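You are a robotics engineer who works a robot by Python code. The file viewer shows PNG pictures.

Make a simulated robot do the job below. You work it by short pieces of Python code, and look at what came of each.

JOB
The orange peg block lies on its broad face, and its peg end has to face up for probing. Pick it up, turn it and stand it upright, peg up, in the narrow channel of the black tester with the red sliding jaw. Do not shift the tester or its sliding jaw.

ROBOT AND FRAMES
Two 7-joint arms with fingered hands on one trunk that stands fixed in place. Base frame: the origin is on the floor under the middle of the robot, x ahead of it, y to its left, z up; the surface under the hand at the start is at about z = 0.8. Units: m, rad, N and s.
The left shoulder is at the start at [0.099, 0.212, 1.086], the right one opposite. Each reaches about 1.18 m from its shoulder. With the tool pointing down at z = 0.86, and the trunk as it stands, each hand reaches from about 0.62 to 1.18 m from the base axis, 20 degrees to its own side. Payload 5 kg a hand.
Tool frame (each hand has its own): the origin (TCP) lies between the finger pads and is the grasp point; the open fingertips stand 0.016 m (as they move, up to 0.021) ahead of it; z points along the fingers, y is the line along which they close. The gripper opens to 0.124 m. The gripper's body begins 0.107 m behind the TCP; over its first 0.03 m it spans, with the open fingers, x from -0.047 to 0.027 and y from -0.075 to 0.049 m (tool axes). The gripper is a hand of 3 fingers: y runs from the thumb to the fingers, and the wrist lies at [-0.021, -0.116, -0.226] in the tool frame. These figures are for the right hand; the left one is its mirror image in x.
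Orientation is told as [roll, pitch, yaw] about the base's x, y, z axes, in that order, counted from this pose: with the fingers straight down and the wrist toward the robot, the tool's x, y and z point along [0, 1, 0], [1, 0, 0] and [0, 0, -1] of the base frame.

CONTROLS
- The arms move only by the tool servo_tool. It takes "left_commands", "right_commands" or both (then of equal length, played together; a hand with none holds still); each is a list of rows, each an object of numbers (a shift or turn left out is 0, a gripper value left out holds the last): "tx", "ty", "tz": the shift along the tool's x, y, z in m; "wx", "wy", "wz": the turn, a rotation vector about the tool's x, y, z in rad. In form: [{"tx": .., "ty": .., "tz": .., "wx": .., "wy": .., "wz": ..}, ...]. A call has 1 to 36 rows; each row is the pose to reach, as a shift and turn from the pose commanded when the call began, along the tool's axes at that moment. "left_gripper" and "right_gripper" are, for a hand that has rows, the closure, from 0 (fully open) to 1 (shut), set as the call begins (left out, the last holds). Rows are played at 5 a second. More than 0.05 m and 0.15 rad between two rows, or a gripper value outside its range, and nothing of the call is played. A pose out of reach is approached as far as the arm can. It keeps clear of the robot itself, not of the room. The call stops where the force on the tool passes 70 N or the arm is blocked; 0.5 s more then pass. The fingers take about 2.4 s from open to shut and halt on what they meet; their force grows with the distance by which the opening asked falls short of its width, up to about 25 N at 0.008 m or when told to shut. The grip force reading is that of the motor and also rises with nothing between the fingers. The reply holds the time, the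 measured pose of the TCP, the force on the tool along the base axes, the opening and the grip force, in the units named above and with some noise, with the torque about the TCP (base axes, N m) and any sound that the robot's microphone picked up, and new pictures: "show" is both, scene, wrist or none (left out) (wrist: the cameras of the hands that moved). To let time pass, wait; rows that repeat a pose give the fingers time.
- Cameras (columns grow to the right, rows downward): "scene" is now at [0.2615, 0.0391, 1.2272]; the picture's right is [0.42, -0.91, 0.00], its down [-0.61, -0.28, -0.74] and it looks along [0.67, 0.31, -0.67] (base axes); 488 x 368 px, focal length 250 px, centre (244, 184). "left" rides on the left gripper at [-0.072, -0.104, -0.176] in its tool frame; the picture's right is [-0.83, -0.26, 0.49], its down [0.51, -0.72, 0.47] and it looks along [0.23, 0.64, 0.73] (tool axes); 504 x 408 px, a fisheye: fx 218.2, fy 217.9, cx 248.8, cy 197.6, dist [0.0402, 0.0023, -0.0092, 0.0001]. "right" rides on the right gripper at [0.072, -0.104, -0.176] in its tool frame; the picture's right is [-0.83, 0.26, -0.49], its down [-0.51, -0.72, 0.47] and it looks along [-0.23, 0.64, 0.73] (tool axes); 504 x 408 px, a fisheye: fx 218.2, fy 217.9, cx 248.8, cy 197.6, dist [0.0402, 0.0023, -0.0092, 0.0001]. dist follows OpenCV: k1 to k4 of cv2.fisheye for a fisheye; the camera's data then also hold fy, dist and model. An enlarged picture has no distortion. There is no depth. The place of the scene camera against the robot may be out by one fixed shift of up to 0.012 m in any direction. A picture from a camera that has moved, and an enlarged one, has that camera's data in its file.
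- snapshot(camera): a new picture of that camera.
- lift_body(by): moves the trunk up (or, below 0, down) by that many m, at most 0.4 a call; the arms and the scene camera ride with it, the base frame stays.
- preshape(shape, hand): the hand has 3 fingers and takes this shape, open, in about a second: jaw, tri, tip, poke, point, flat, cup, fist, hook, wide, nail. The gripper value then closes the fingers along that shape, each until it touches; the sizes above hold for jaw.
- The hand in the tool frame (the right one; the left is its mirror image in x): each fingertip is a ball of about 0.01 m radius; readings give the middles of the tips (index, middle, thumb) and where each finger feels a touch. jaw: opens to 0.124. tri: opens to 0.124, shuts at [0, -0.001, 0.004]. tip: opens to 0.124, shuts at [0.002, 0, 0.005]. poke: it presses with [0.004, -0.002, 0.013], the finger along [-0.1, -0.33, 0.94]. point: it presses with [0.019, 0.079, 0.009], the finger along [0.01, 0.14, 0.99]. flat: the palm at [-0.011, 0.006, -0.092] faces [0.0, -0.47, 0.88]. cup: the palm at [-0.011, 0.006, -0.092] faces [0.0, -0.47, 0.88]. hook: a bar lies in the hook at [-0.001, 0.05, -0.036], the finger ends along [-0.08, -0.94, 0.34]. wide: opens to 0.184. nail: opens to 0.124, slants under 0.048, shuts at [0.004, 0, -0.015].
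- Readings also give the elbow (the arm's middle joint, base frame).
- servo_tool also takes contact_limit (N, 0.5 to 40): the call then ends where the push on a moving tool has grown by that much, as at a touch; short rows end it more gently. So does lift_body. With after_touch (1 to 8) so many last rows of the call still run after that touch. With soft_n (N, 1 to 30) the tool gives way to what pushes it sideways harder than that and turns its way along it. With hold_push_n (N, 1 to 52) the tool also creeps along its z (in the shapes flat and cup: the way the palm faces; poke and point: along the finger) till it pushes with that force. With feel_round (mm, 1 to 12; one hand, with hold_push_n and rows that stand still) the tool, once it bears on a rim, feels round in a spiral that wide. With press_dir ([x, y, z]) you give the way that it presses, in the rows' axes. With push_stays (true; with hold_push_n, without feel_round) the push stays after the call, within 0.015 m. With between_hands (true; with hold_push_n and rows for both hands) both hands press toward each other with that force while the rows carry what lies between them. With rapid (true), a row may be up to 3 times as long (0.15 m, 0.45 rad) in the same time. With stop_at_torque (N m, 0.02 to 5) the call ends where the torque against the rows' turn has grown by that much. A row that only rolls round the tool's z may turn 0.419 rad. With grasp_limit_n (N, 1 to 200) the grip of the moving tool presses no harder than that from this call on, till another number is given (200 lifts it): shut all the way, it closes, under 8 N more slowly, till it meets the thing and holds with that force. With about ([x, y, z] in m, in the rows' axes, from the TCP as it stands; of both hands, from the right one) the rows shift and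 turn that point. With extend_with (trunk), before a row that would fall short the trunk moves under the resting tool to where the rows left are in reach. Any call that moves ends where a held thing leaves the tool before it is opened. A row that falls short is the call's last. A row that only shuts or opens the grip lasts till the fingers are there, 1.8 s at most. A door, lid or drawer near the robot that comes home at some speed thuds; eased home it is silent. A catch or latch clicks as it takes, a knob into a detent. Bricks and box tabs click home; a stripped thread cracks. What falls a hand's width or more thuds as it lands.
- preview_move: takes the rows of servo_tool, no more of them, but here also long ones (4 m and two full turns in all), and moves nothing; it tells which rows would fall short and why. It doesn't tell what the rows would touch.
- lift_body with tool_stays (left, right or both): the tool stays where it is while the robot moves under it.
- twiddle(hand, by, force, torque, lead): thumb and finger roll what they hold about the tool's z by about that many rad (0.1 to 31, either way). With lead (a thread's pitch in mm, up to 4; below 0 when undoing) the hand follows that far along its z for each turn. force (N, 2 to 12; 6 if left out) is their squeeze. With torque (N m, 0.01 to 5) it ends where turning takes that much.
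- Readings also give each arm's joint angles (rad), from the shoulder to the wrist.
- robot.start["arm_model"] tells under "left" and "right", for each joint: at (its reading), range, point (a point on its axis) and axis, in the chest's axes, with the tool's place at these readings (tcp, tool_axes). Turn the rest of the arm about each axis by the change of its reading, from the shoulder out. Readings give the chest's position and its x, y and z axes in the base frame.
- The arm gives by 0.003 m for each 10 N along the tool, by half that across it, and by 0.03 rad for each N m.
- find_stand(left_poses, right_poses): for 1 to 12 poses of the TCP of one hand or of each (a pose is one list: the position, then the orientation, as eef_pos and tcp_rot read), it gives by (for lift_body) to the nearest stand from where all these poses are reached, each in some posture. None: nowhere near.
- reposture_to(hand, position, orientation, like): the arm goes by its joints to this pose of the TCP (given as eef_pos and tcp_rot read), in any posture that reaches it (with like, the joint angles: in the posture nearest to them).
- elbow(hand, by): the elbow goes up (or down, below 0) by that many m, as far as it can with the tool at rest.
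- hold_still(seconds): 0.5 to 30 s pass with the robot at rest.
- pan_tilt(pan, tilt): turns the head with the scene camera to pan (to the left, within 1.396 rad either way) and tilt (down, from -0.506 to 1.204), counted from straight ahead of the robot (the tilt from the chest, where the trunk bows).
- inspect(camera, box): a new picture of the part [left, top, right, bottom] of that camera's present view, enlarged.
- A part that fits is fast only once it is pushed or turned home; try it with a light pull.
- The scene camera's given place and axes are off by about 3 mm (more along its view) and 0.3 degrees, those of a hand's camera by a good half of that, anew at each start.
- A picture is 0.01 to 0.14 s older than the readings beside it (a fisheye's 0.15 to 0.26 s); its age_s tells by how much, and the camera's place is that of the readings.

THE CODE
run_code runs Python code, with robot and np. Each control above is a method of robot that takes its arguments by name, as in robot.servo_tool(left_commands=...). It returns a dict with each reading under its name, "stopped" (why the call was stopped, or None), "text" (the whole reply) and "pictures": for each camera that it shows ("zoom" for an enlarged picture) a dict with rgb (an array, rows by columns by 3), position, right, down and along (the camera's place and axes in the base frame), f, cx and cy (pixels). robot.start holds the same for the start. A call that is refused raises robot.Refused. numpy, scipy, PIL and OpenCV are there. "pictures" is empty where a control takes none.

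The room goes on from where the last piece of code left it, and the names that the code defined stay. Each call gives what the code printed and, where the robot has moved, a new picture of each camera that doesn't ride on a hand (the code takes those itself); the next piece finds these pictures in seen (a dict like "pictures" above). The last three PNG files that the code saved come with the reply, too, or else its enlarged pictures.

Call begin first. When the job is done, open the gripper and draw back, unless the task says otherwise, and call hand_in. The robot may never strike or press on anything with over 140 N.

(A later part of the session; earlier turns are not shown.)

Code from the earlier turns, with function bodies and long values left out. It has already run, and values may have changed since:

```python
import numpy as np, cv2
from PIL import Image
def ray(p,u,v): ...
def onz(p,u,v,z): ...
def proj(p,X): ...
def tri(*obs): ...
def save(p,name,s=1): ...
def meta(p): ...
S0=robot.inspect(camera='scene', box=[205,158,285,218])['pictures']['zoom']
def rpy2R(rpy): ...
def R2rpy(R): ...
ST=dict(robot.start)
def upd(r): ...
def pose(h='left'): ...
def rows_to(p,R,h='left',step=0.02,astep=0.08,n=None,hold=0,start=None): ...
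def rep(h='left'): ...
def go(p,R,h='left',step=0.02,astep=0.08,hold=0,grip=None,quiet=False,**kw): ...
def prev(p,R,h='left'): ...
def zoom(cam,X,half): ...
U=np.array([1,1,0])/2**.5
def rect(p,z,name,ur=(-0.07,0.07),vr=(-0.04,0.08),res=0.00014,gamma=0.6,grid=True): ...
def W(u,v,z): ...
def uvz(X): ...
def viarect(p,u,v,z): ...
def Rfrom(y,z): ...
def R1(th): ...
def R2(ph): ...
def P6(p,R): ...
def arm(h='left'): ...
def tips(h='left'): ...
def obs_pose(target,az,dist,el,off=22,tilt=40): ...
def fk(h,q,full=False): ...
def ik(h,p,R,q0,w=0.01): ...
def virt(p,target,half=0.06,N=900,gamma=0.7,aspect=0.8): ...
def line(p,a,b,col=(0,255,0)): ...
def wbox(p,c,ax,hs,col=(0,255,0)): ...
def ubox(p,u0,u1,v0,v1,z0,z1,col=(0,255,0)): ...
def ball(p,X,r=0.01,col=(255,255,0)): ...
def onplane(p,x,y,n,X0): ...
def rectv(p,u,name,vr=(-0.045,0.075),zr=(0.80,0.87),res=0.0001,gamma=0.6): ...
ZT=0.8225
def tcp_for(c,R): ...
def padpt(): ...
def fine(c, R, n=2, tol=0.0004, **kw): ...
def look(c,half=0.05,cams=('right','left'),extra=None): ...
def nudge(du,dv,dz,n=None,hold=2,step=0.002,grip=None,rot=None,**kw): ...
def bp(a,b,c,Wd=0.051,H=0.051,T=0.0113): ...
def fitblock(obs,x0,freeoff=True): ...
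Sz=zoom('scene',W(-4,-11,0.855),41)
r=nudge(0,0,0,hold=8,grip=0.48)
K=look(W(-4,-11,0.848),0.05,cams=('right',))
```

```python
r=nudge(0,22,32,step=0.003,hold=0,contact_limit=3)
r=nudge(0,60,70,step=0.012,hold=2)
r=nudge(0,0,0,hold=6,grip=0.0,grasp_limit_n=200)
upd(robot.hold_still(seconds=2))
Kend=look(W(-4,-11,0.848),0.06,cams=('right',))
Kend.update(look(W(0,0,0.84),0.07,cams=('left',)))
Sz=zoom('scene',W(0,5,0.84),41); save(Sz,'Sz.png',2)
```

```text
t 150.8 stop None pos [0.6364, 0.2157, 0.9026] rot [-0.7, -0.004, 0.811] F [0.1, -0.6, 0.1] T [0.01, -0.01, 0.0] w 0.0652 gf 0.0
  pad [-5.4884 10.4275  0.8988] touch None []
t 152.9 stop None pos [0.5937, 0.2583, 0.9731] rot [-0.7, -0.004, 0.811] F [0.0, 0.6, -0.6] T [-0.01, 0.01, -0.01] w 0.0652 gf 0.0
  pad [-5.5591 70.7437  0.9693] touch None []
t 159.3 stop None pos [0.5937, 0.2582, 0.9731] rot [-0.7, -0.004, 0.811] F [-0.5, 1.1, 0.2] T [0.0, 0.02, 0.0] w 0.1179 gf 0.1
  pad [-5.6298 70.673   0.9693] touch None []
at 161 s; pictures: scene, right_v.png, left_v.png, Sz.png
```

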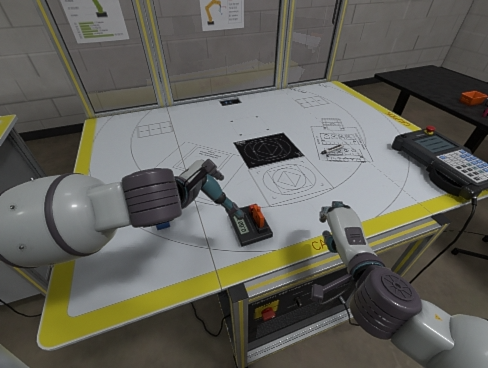

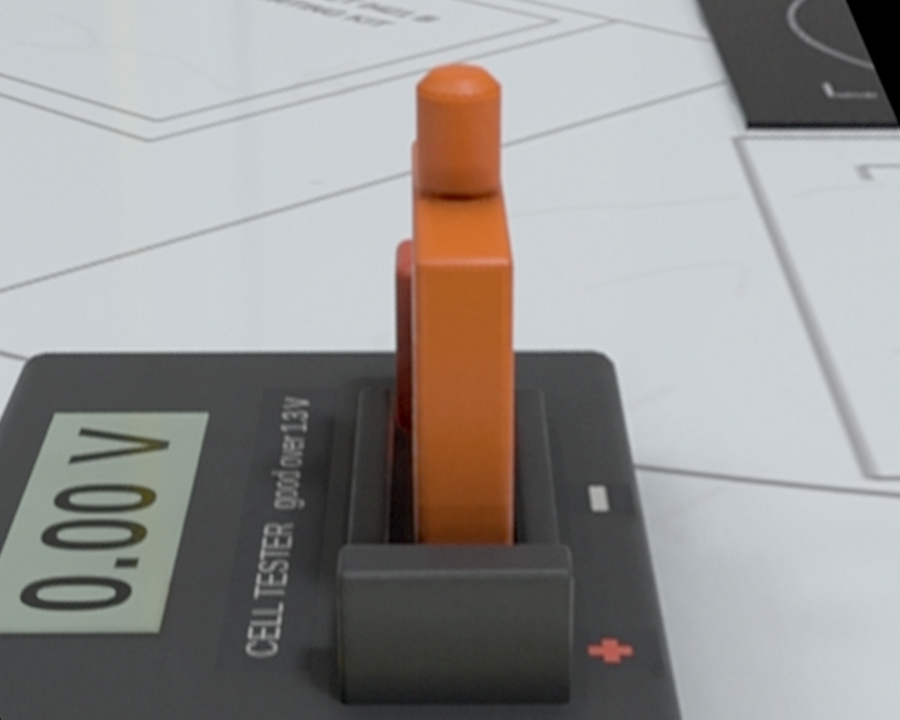

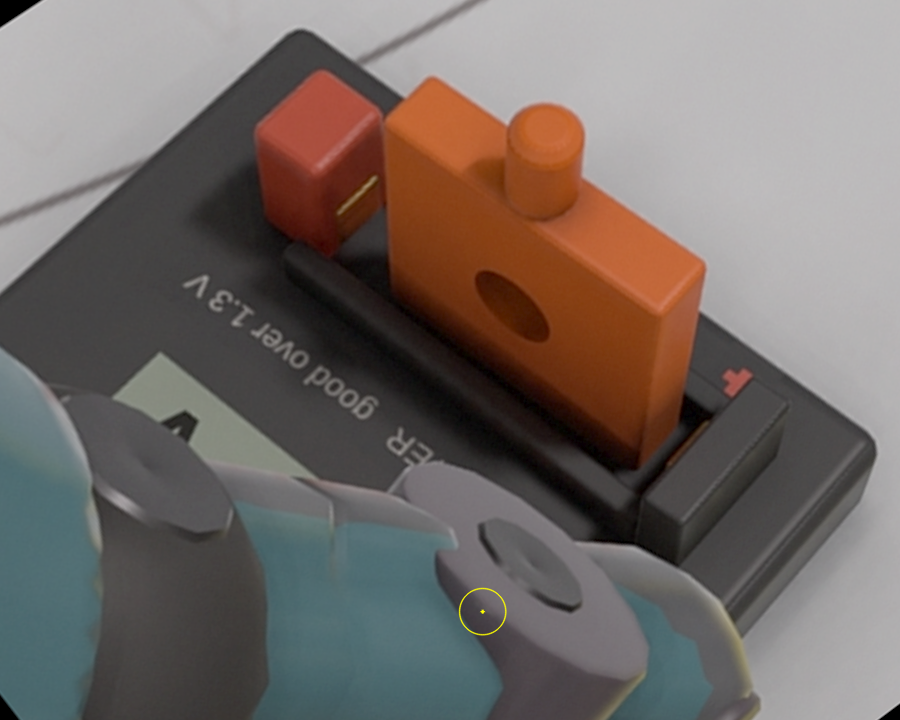

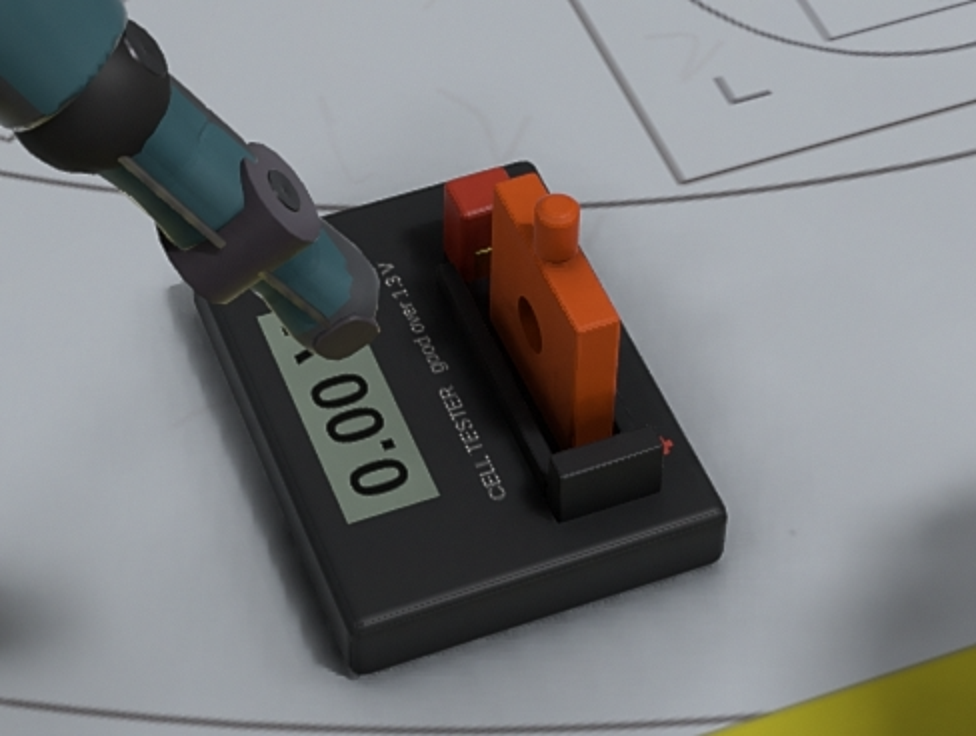

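```python
Lv=Kend['left'][1]
print('now: jaw foot',uvz(onz(Lv,333,255,ZT+0.003)),'rail end',uvz(onz(Lv,286,249,ZT+0.0065)),'plus',uvz(onz(Lv,737,381,ZT)),'red top',uvz(onz(Lv,320,118,ZT+0.0265)))
Rv=Kend['right'][1]
print('block top near edge', uvz(onplane(Rv,464,263,U,W(-29.5,0,0))))
pl,Rl=pose(); go(pl+np.array([0.0,0.10,0.06]),Rl)
pr,Rr=pose('right'); go(pr+np.array([0.02,-0.12,0.14]),Rr,'right'); go(pose('right')[0],pose('right')[1],'right',grip=0.0,hold=10)
upd(robot.hold_still(seconds=2))
Sz=zoom('scene',W(0,5,0.84),41); save(Sz,'Sz.png',2)
sh=np.array([-0.0037,0.0037,0.009])
def corr(p): q=dict(p); q['position']=np.array(p['position'])-np.array([0,0,0.009]); return q
a=rect(corr(S0),ZT,'a.png',ur=(-0.075,0.085),vr=(-0.05,0.08),res=0.0003)
b=rect(corr(Sz),ZT,'b.png',ur=(-0.075,0.085),vr=(-0.05,0.08),res=0.0003)
Image.fromarray(np.vstack([a,b])).save('ab.png')
save(Sz,'Sz.png',2)
```

```text
now: jaw foot [33.0039 -7.97    0.8255] rail end [38.078  -2.2443  0.829 ] plus [-31.5512 -35.151    0.8225] red top [ 41.5449 -15.708    0.849 ]
block top near edge [-29.5    -12.6271   0.871 ]
t 163.0 stop None pos [0.5938, 0.3576, 1.032] rot [-0.7, -0.004, 0.811] F [0.3, 0.4, 0.9] T [0.04, -0.02, 0.02] w 0.1179 gf 0.2
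t 165.6 stop None pos [0.6792, -0.1109, 1.0368] rot [0.002, -0.695, 0.405] F [0.3, -0.5, -0.8] T [0.0, -0.01, -0.02] w 0.0199 gf 0.1
t 169.5 stop None pos [0.6792, -0.1108, 1.0366] rot [0.001, -0.696, 0.405] F [0.2, -0.1, -0.2] T [-0.02, 0.0, 0.01] w 0.1181 gf 0.0
at 172 s; pictures: scene, b.png, ab.png, Sz.png
```

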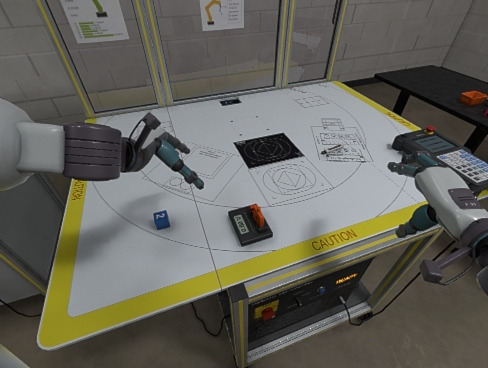

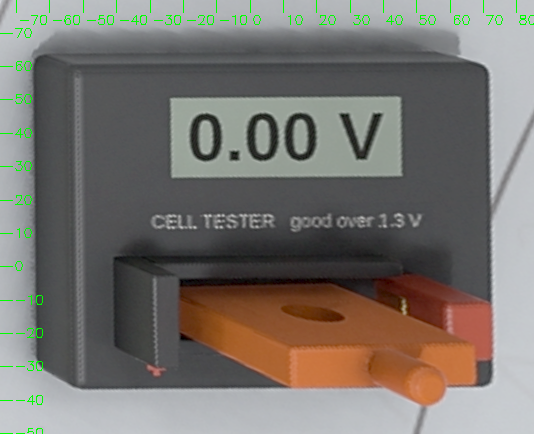

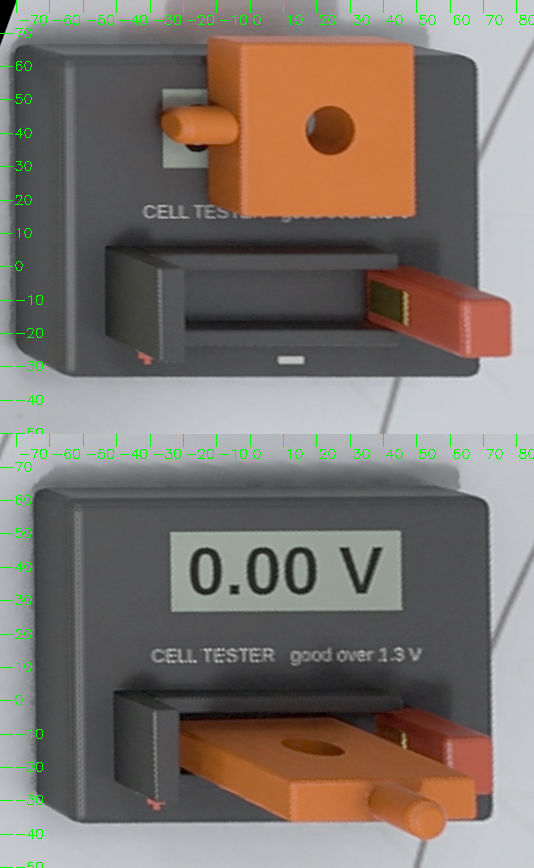

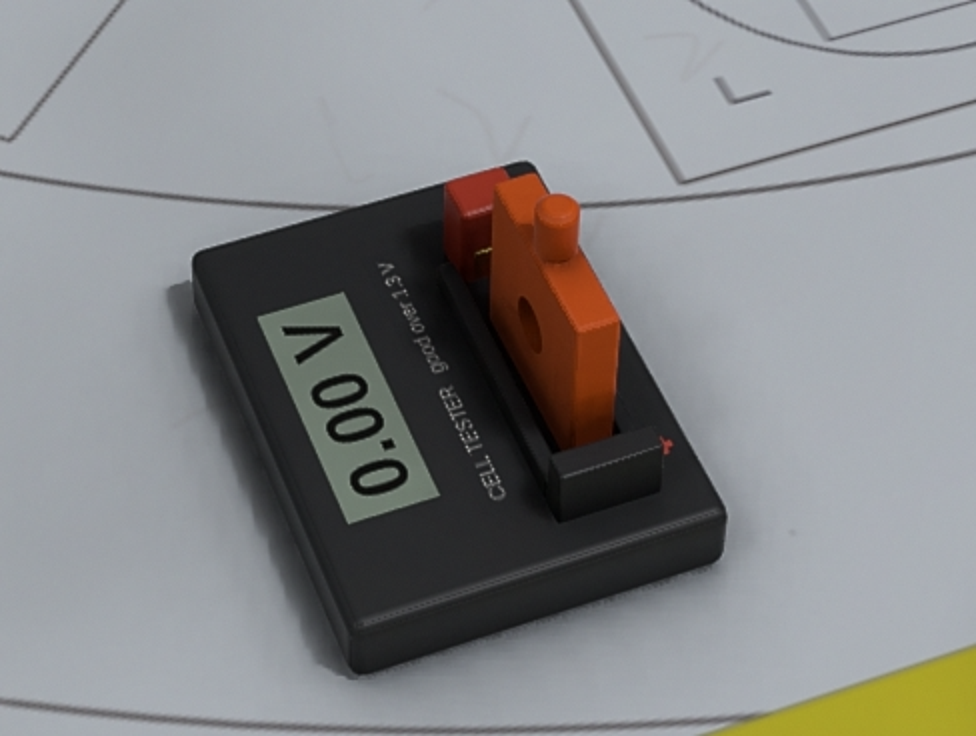

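```python
for P,pts in [(S0,[(757,152),(795,582),(312,714),(897,548)]),(Sz,[(682,182),(719,561),(358,675),(792,533)])]:
    X=[uvz(onz(P,x/2,y/2,0.8115))[:2] for x,y in pts]
    print('corners rel. to mark',X[1]-X[0],X[2]-X[0],'speck rel. to mark',X[3]-X[0])
```

```text
corners rel. to mark [-117.8807   44.4755] [-117.6732  138.2157] speck rel. to mark [-116.5042   22.9389]
corners rel. to mark [-118.953    43.6655] [-119.3757  138.1198] speck rel. to mark [-117.5172   23.1215]
at 172 s; pictures: none, as the robot has not moved
```

Request:
hand_in()

```text
Handed in.
```

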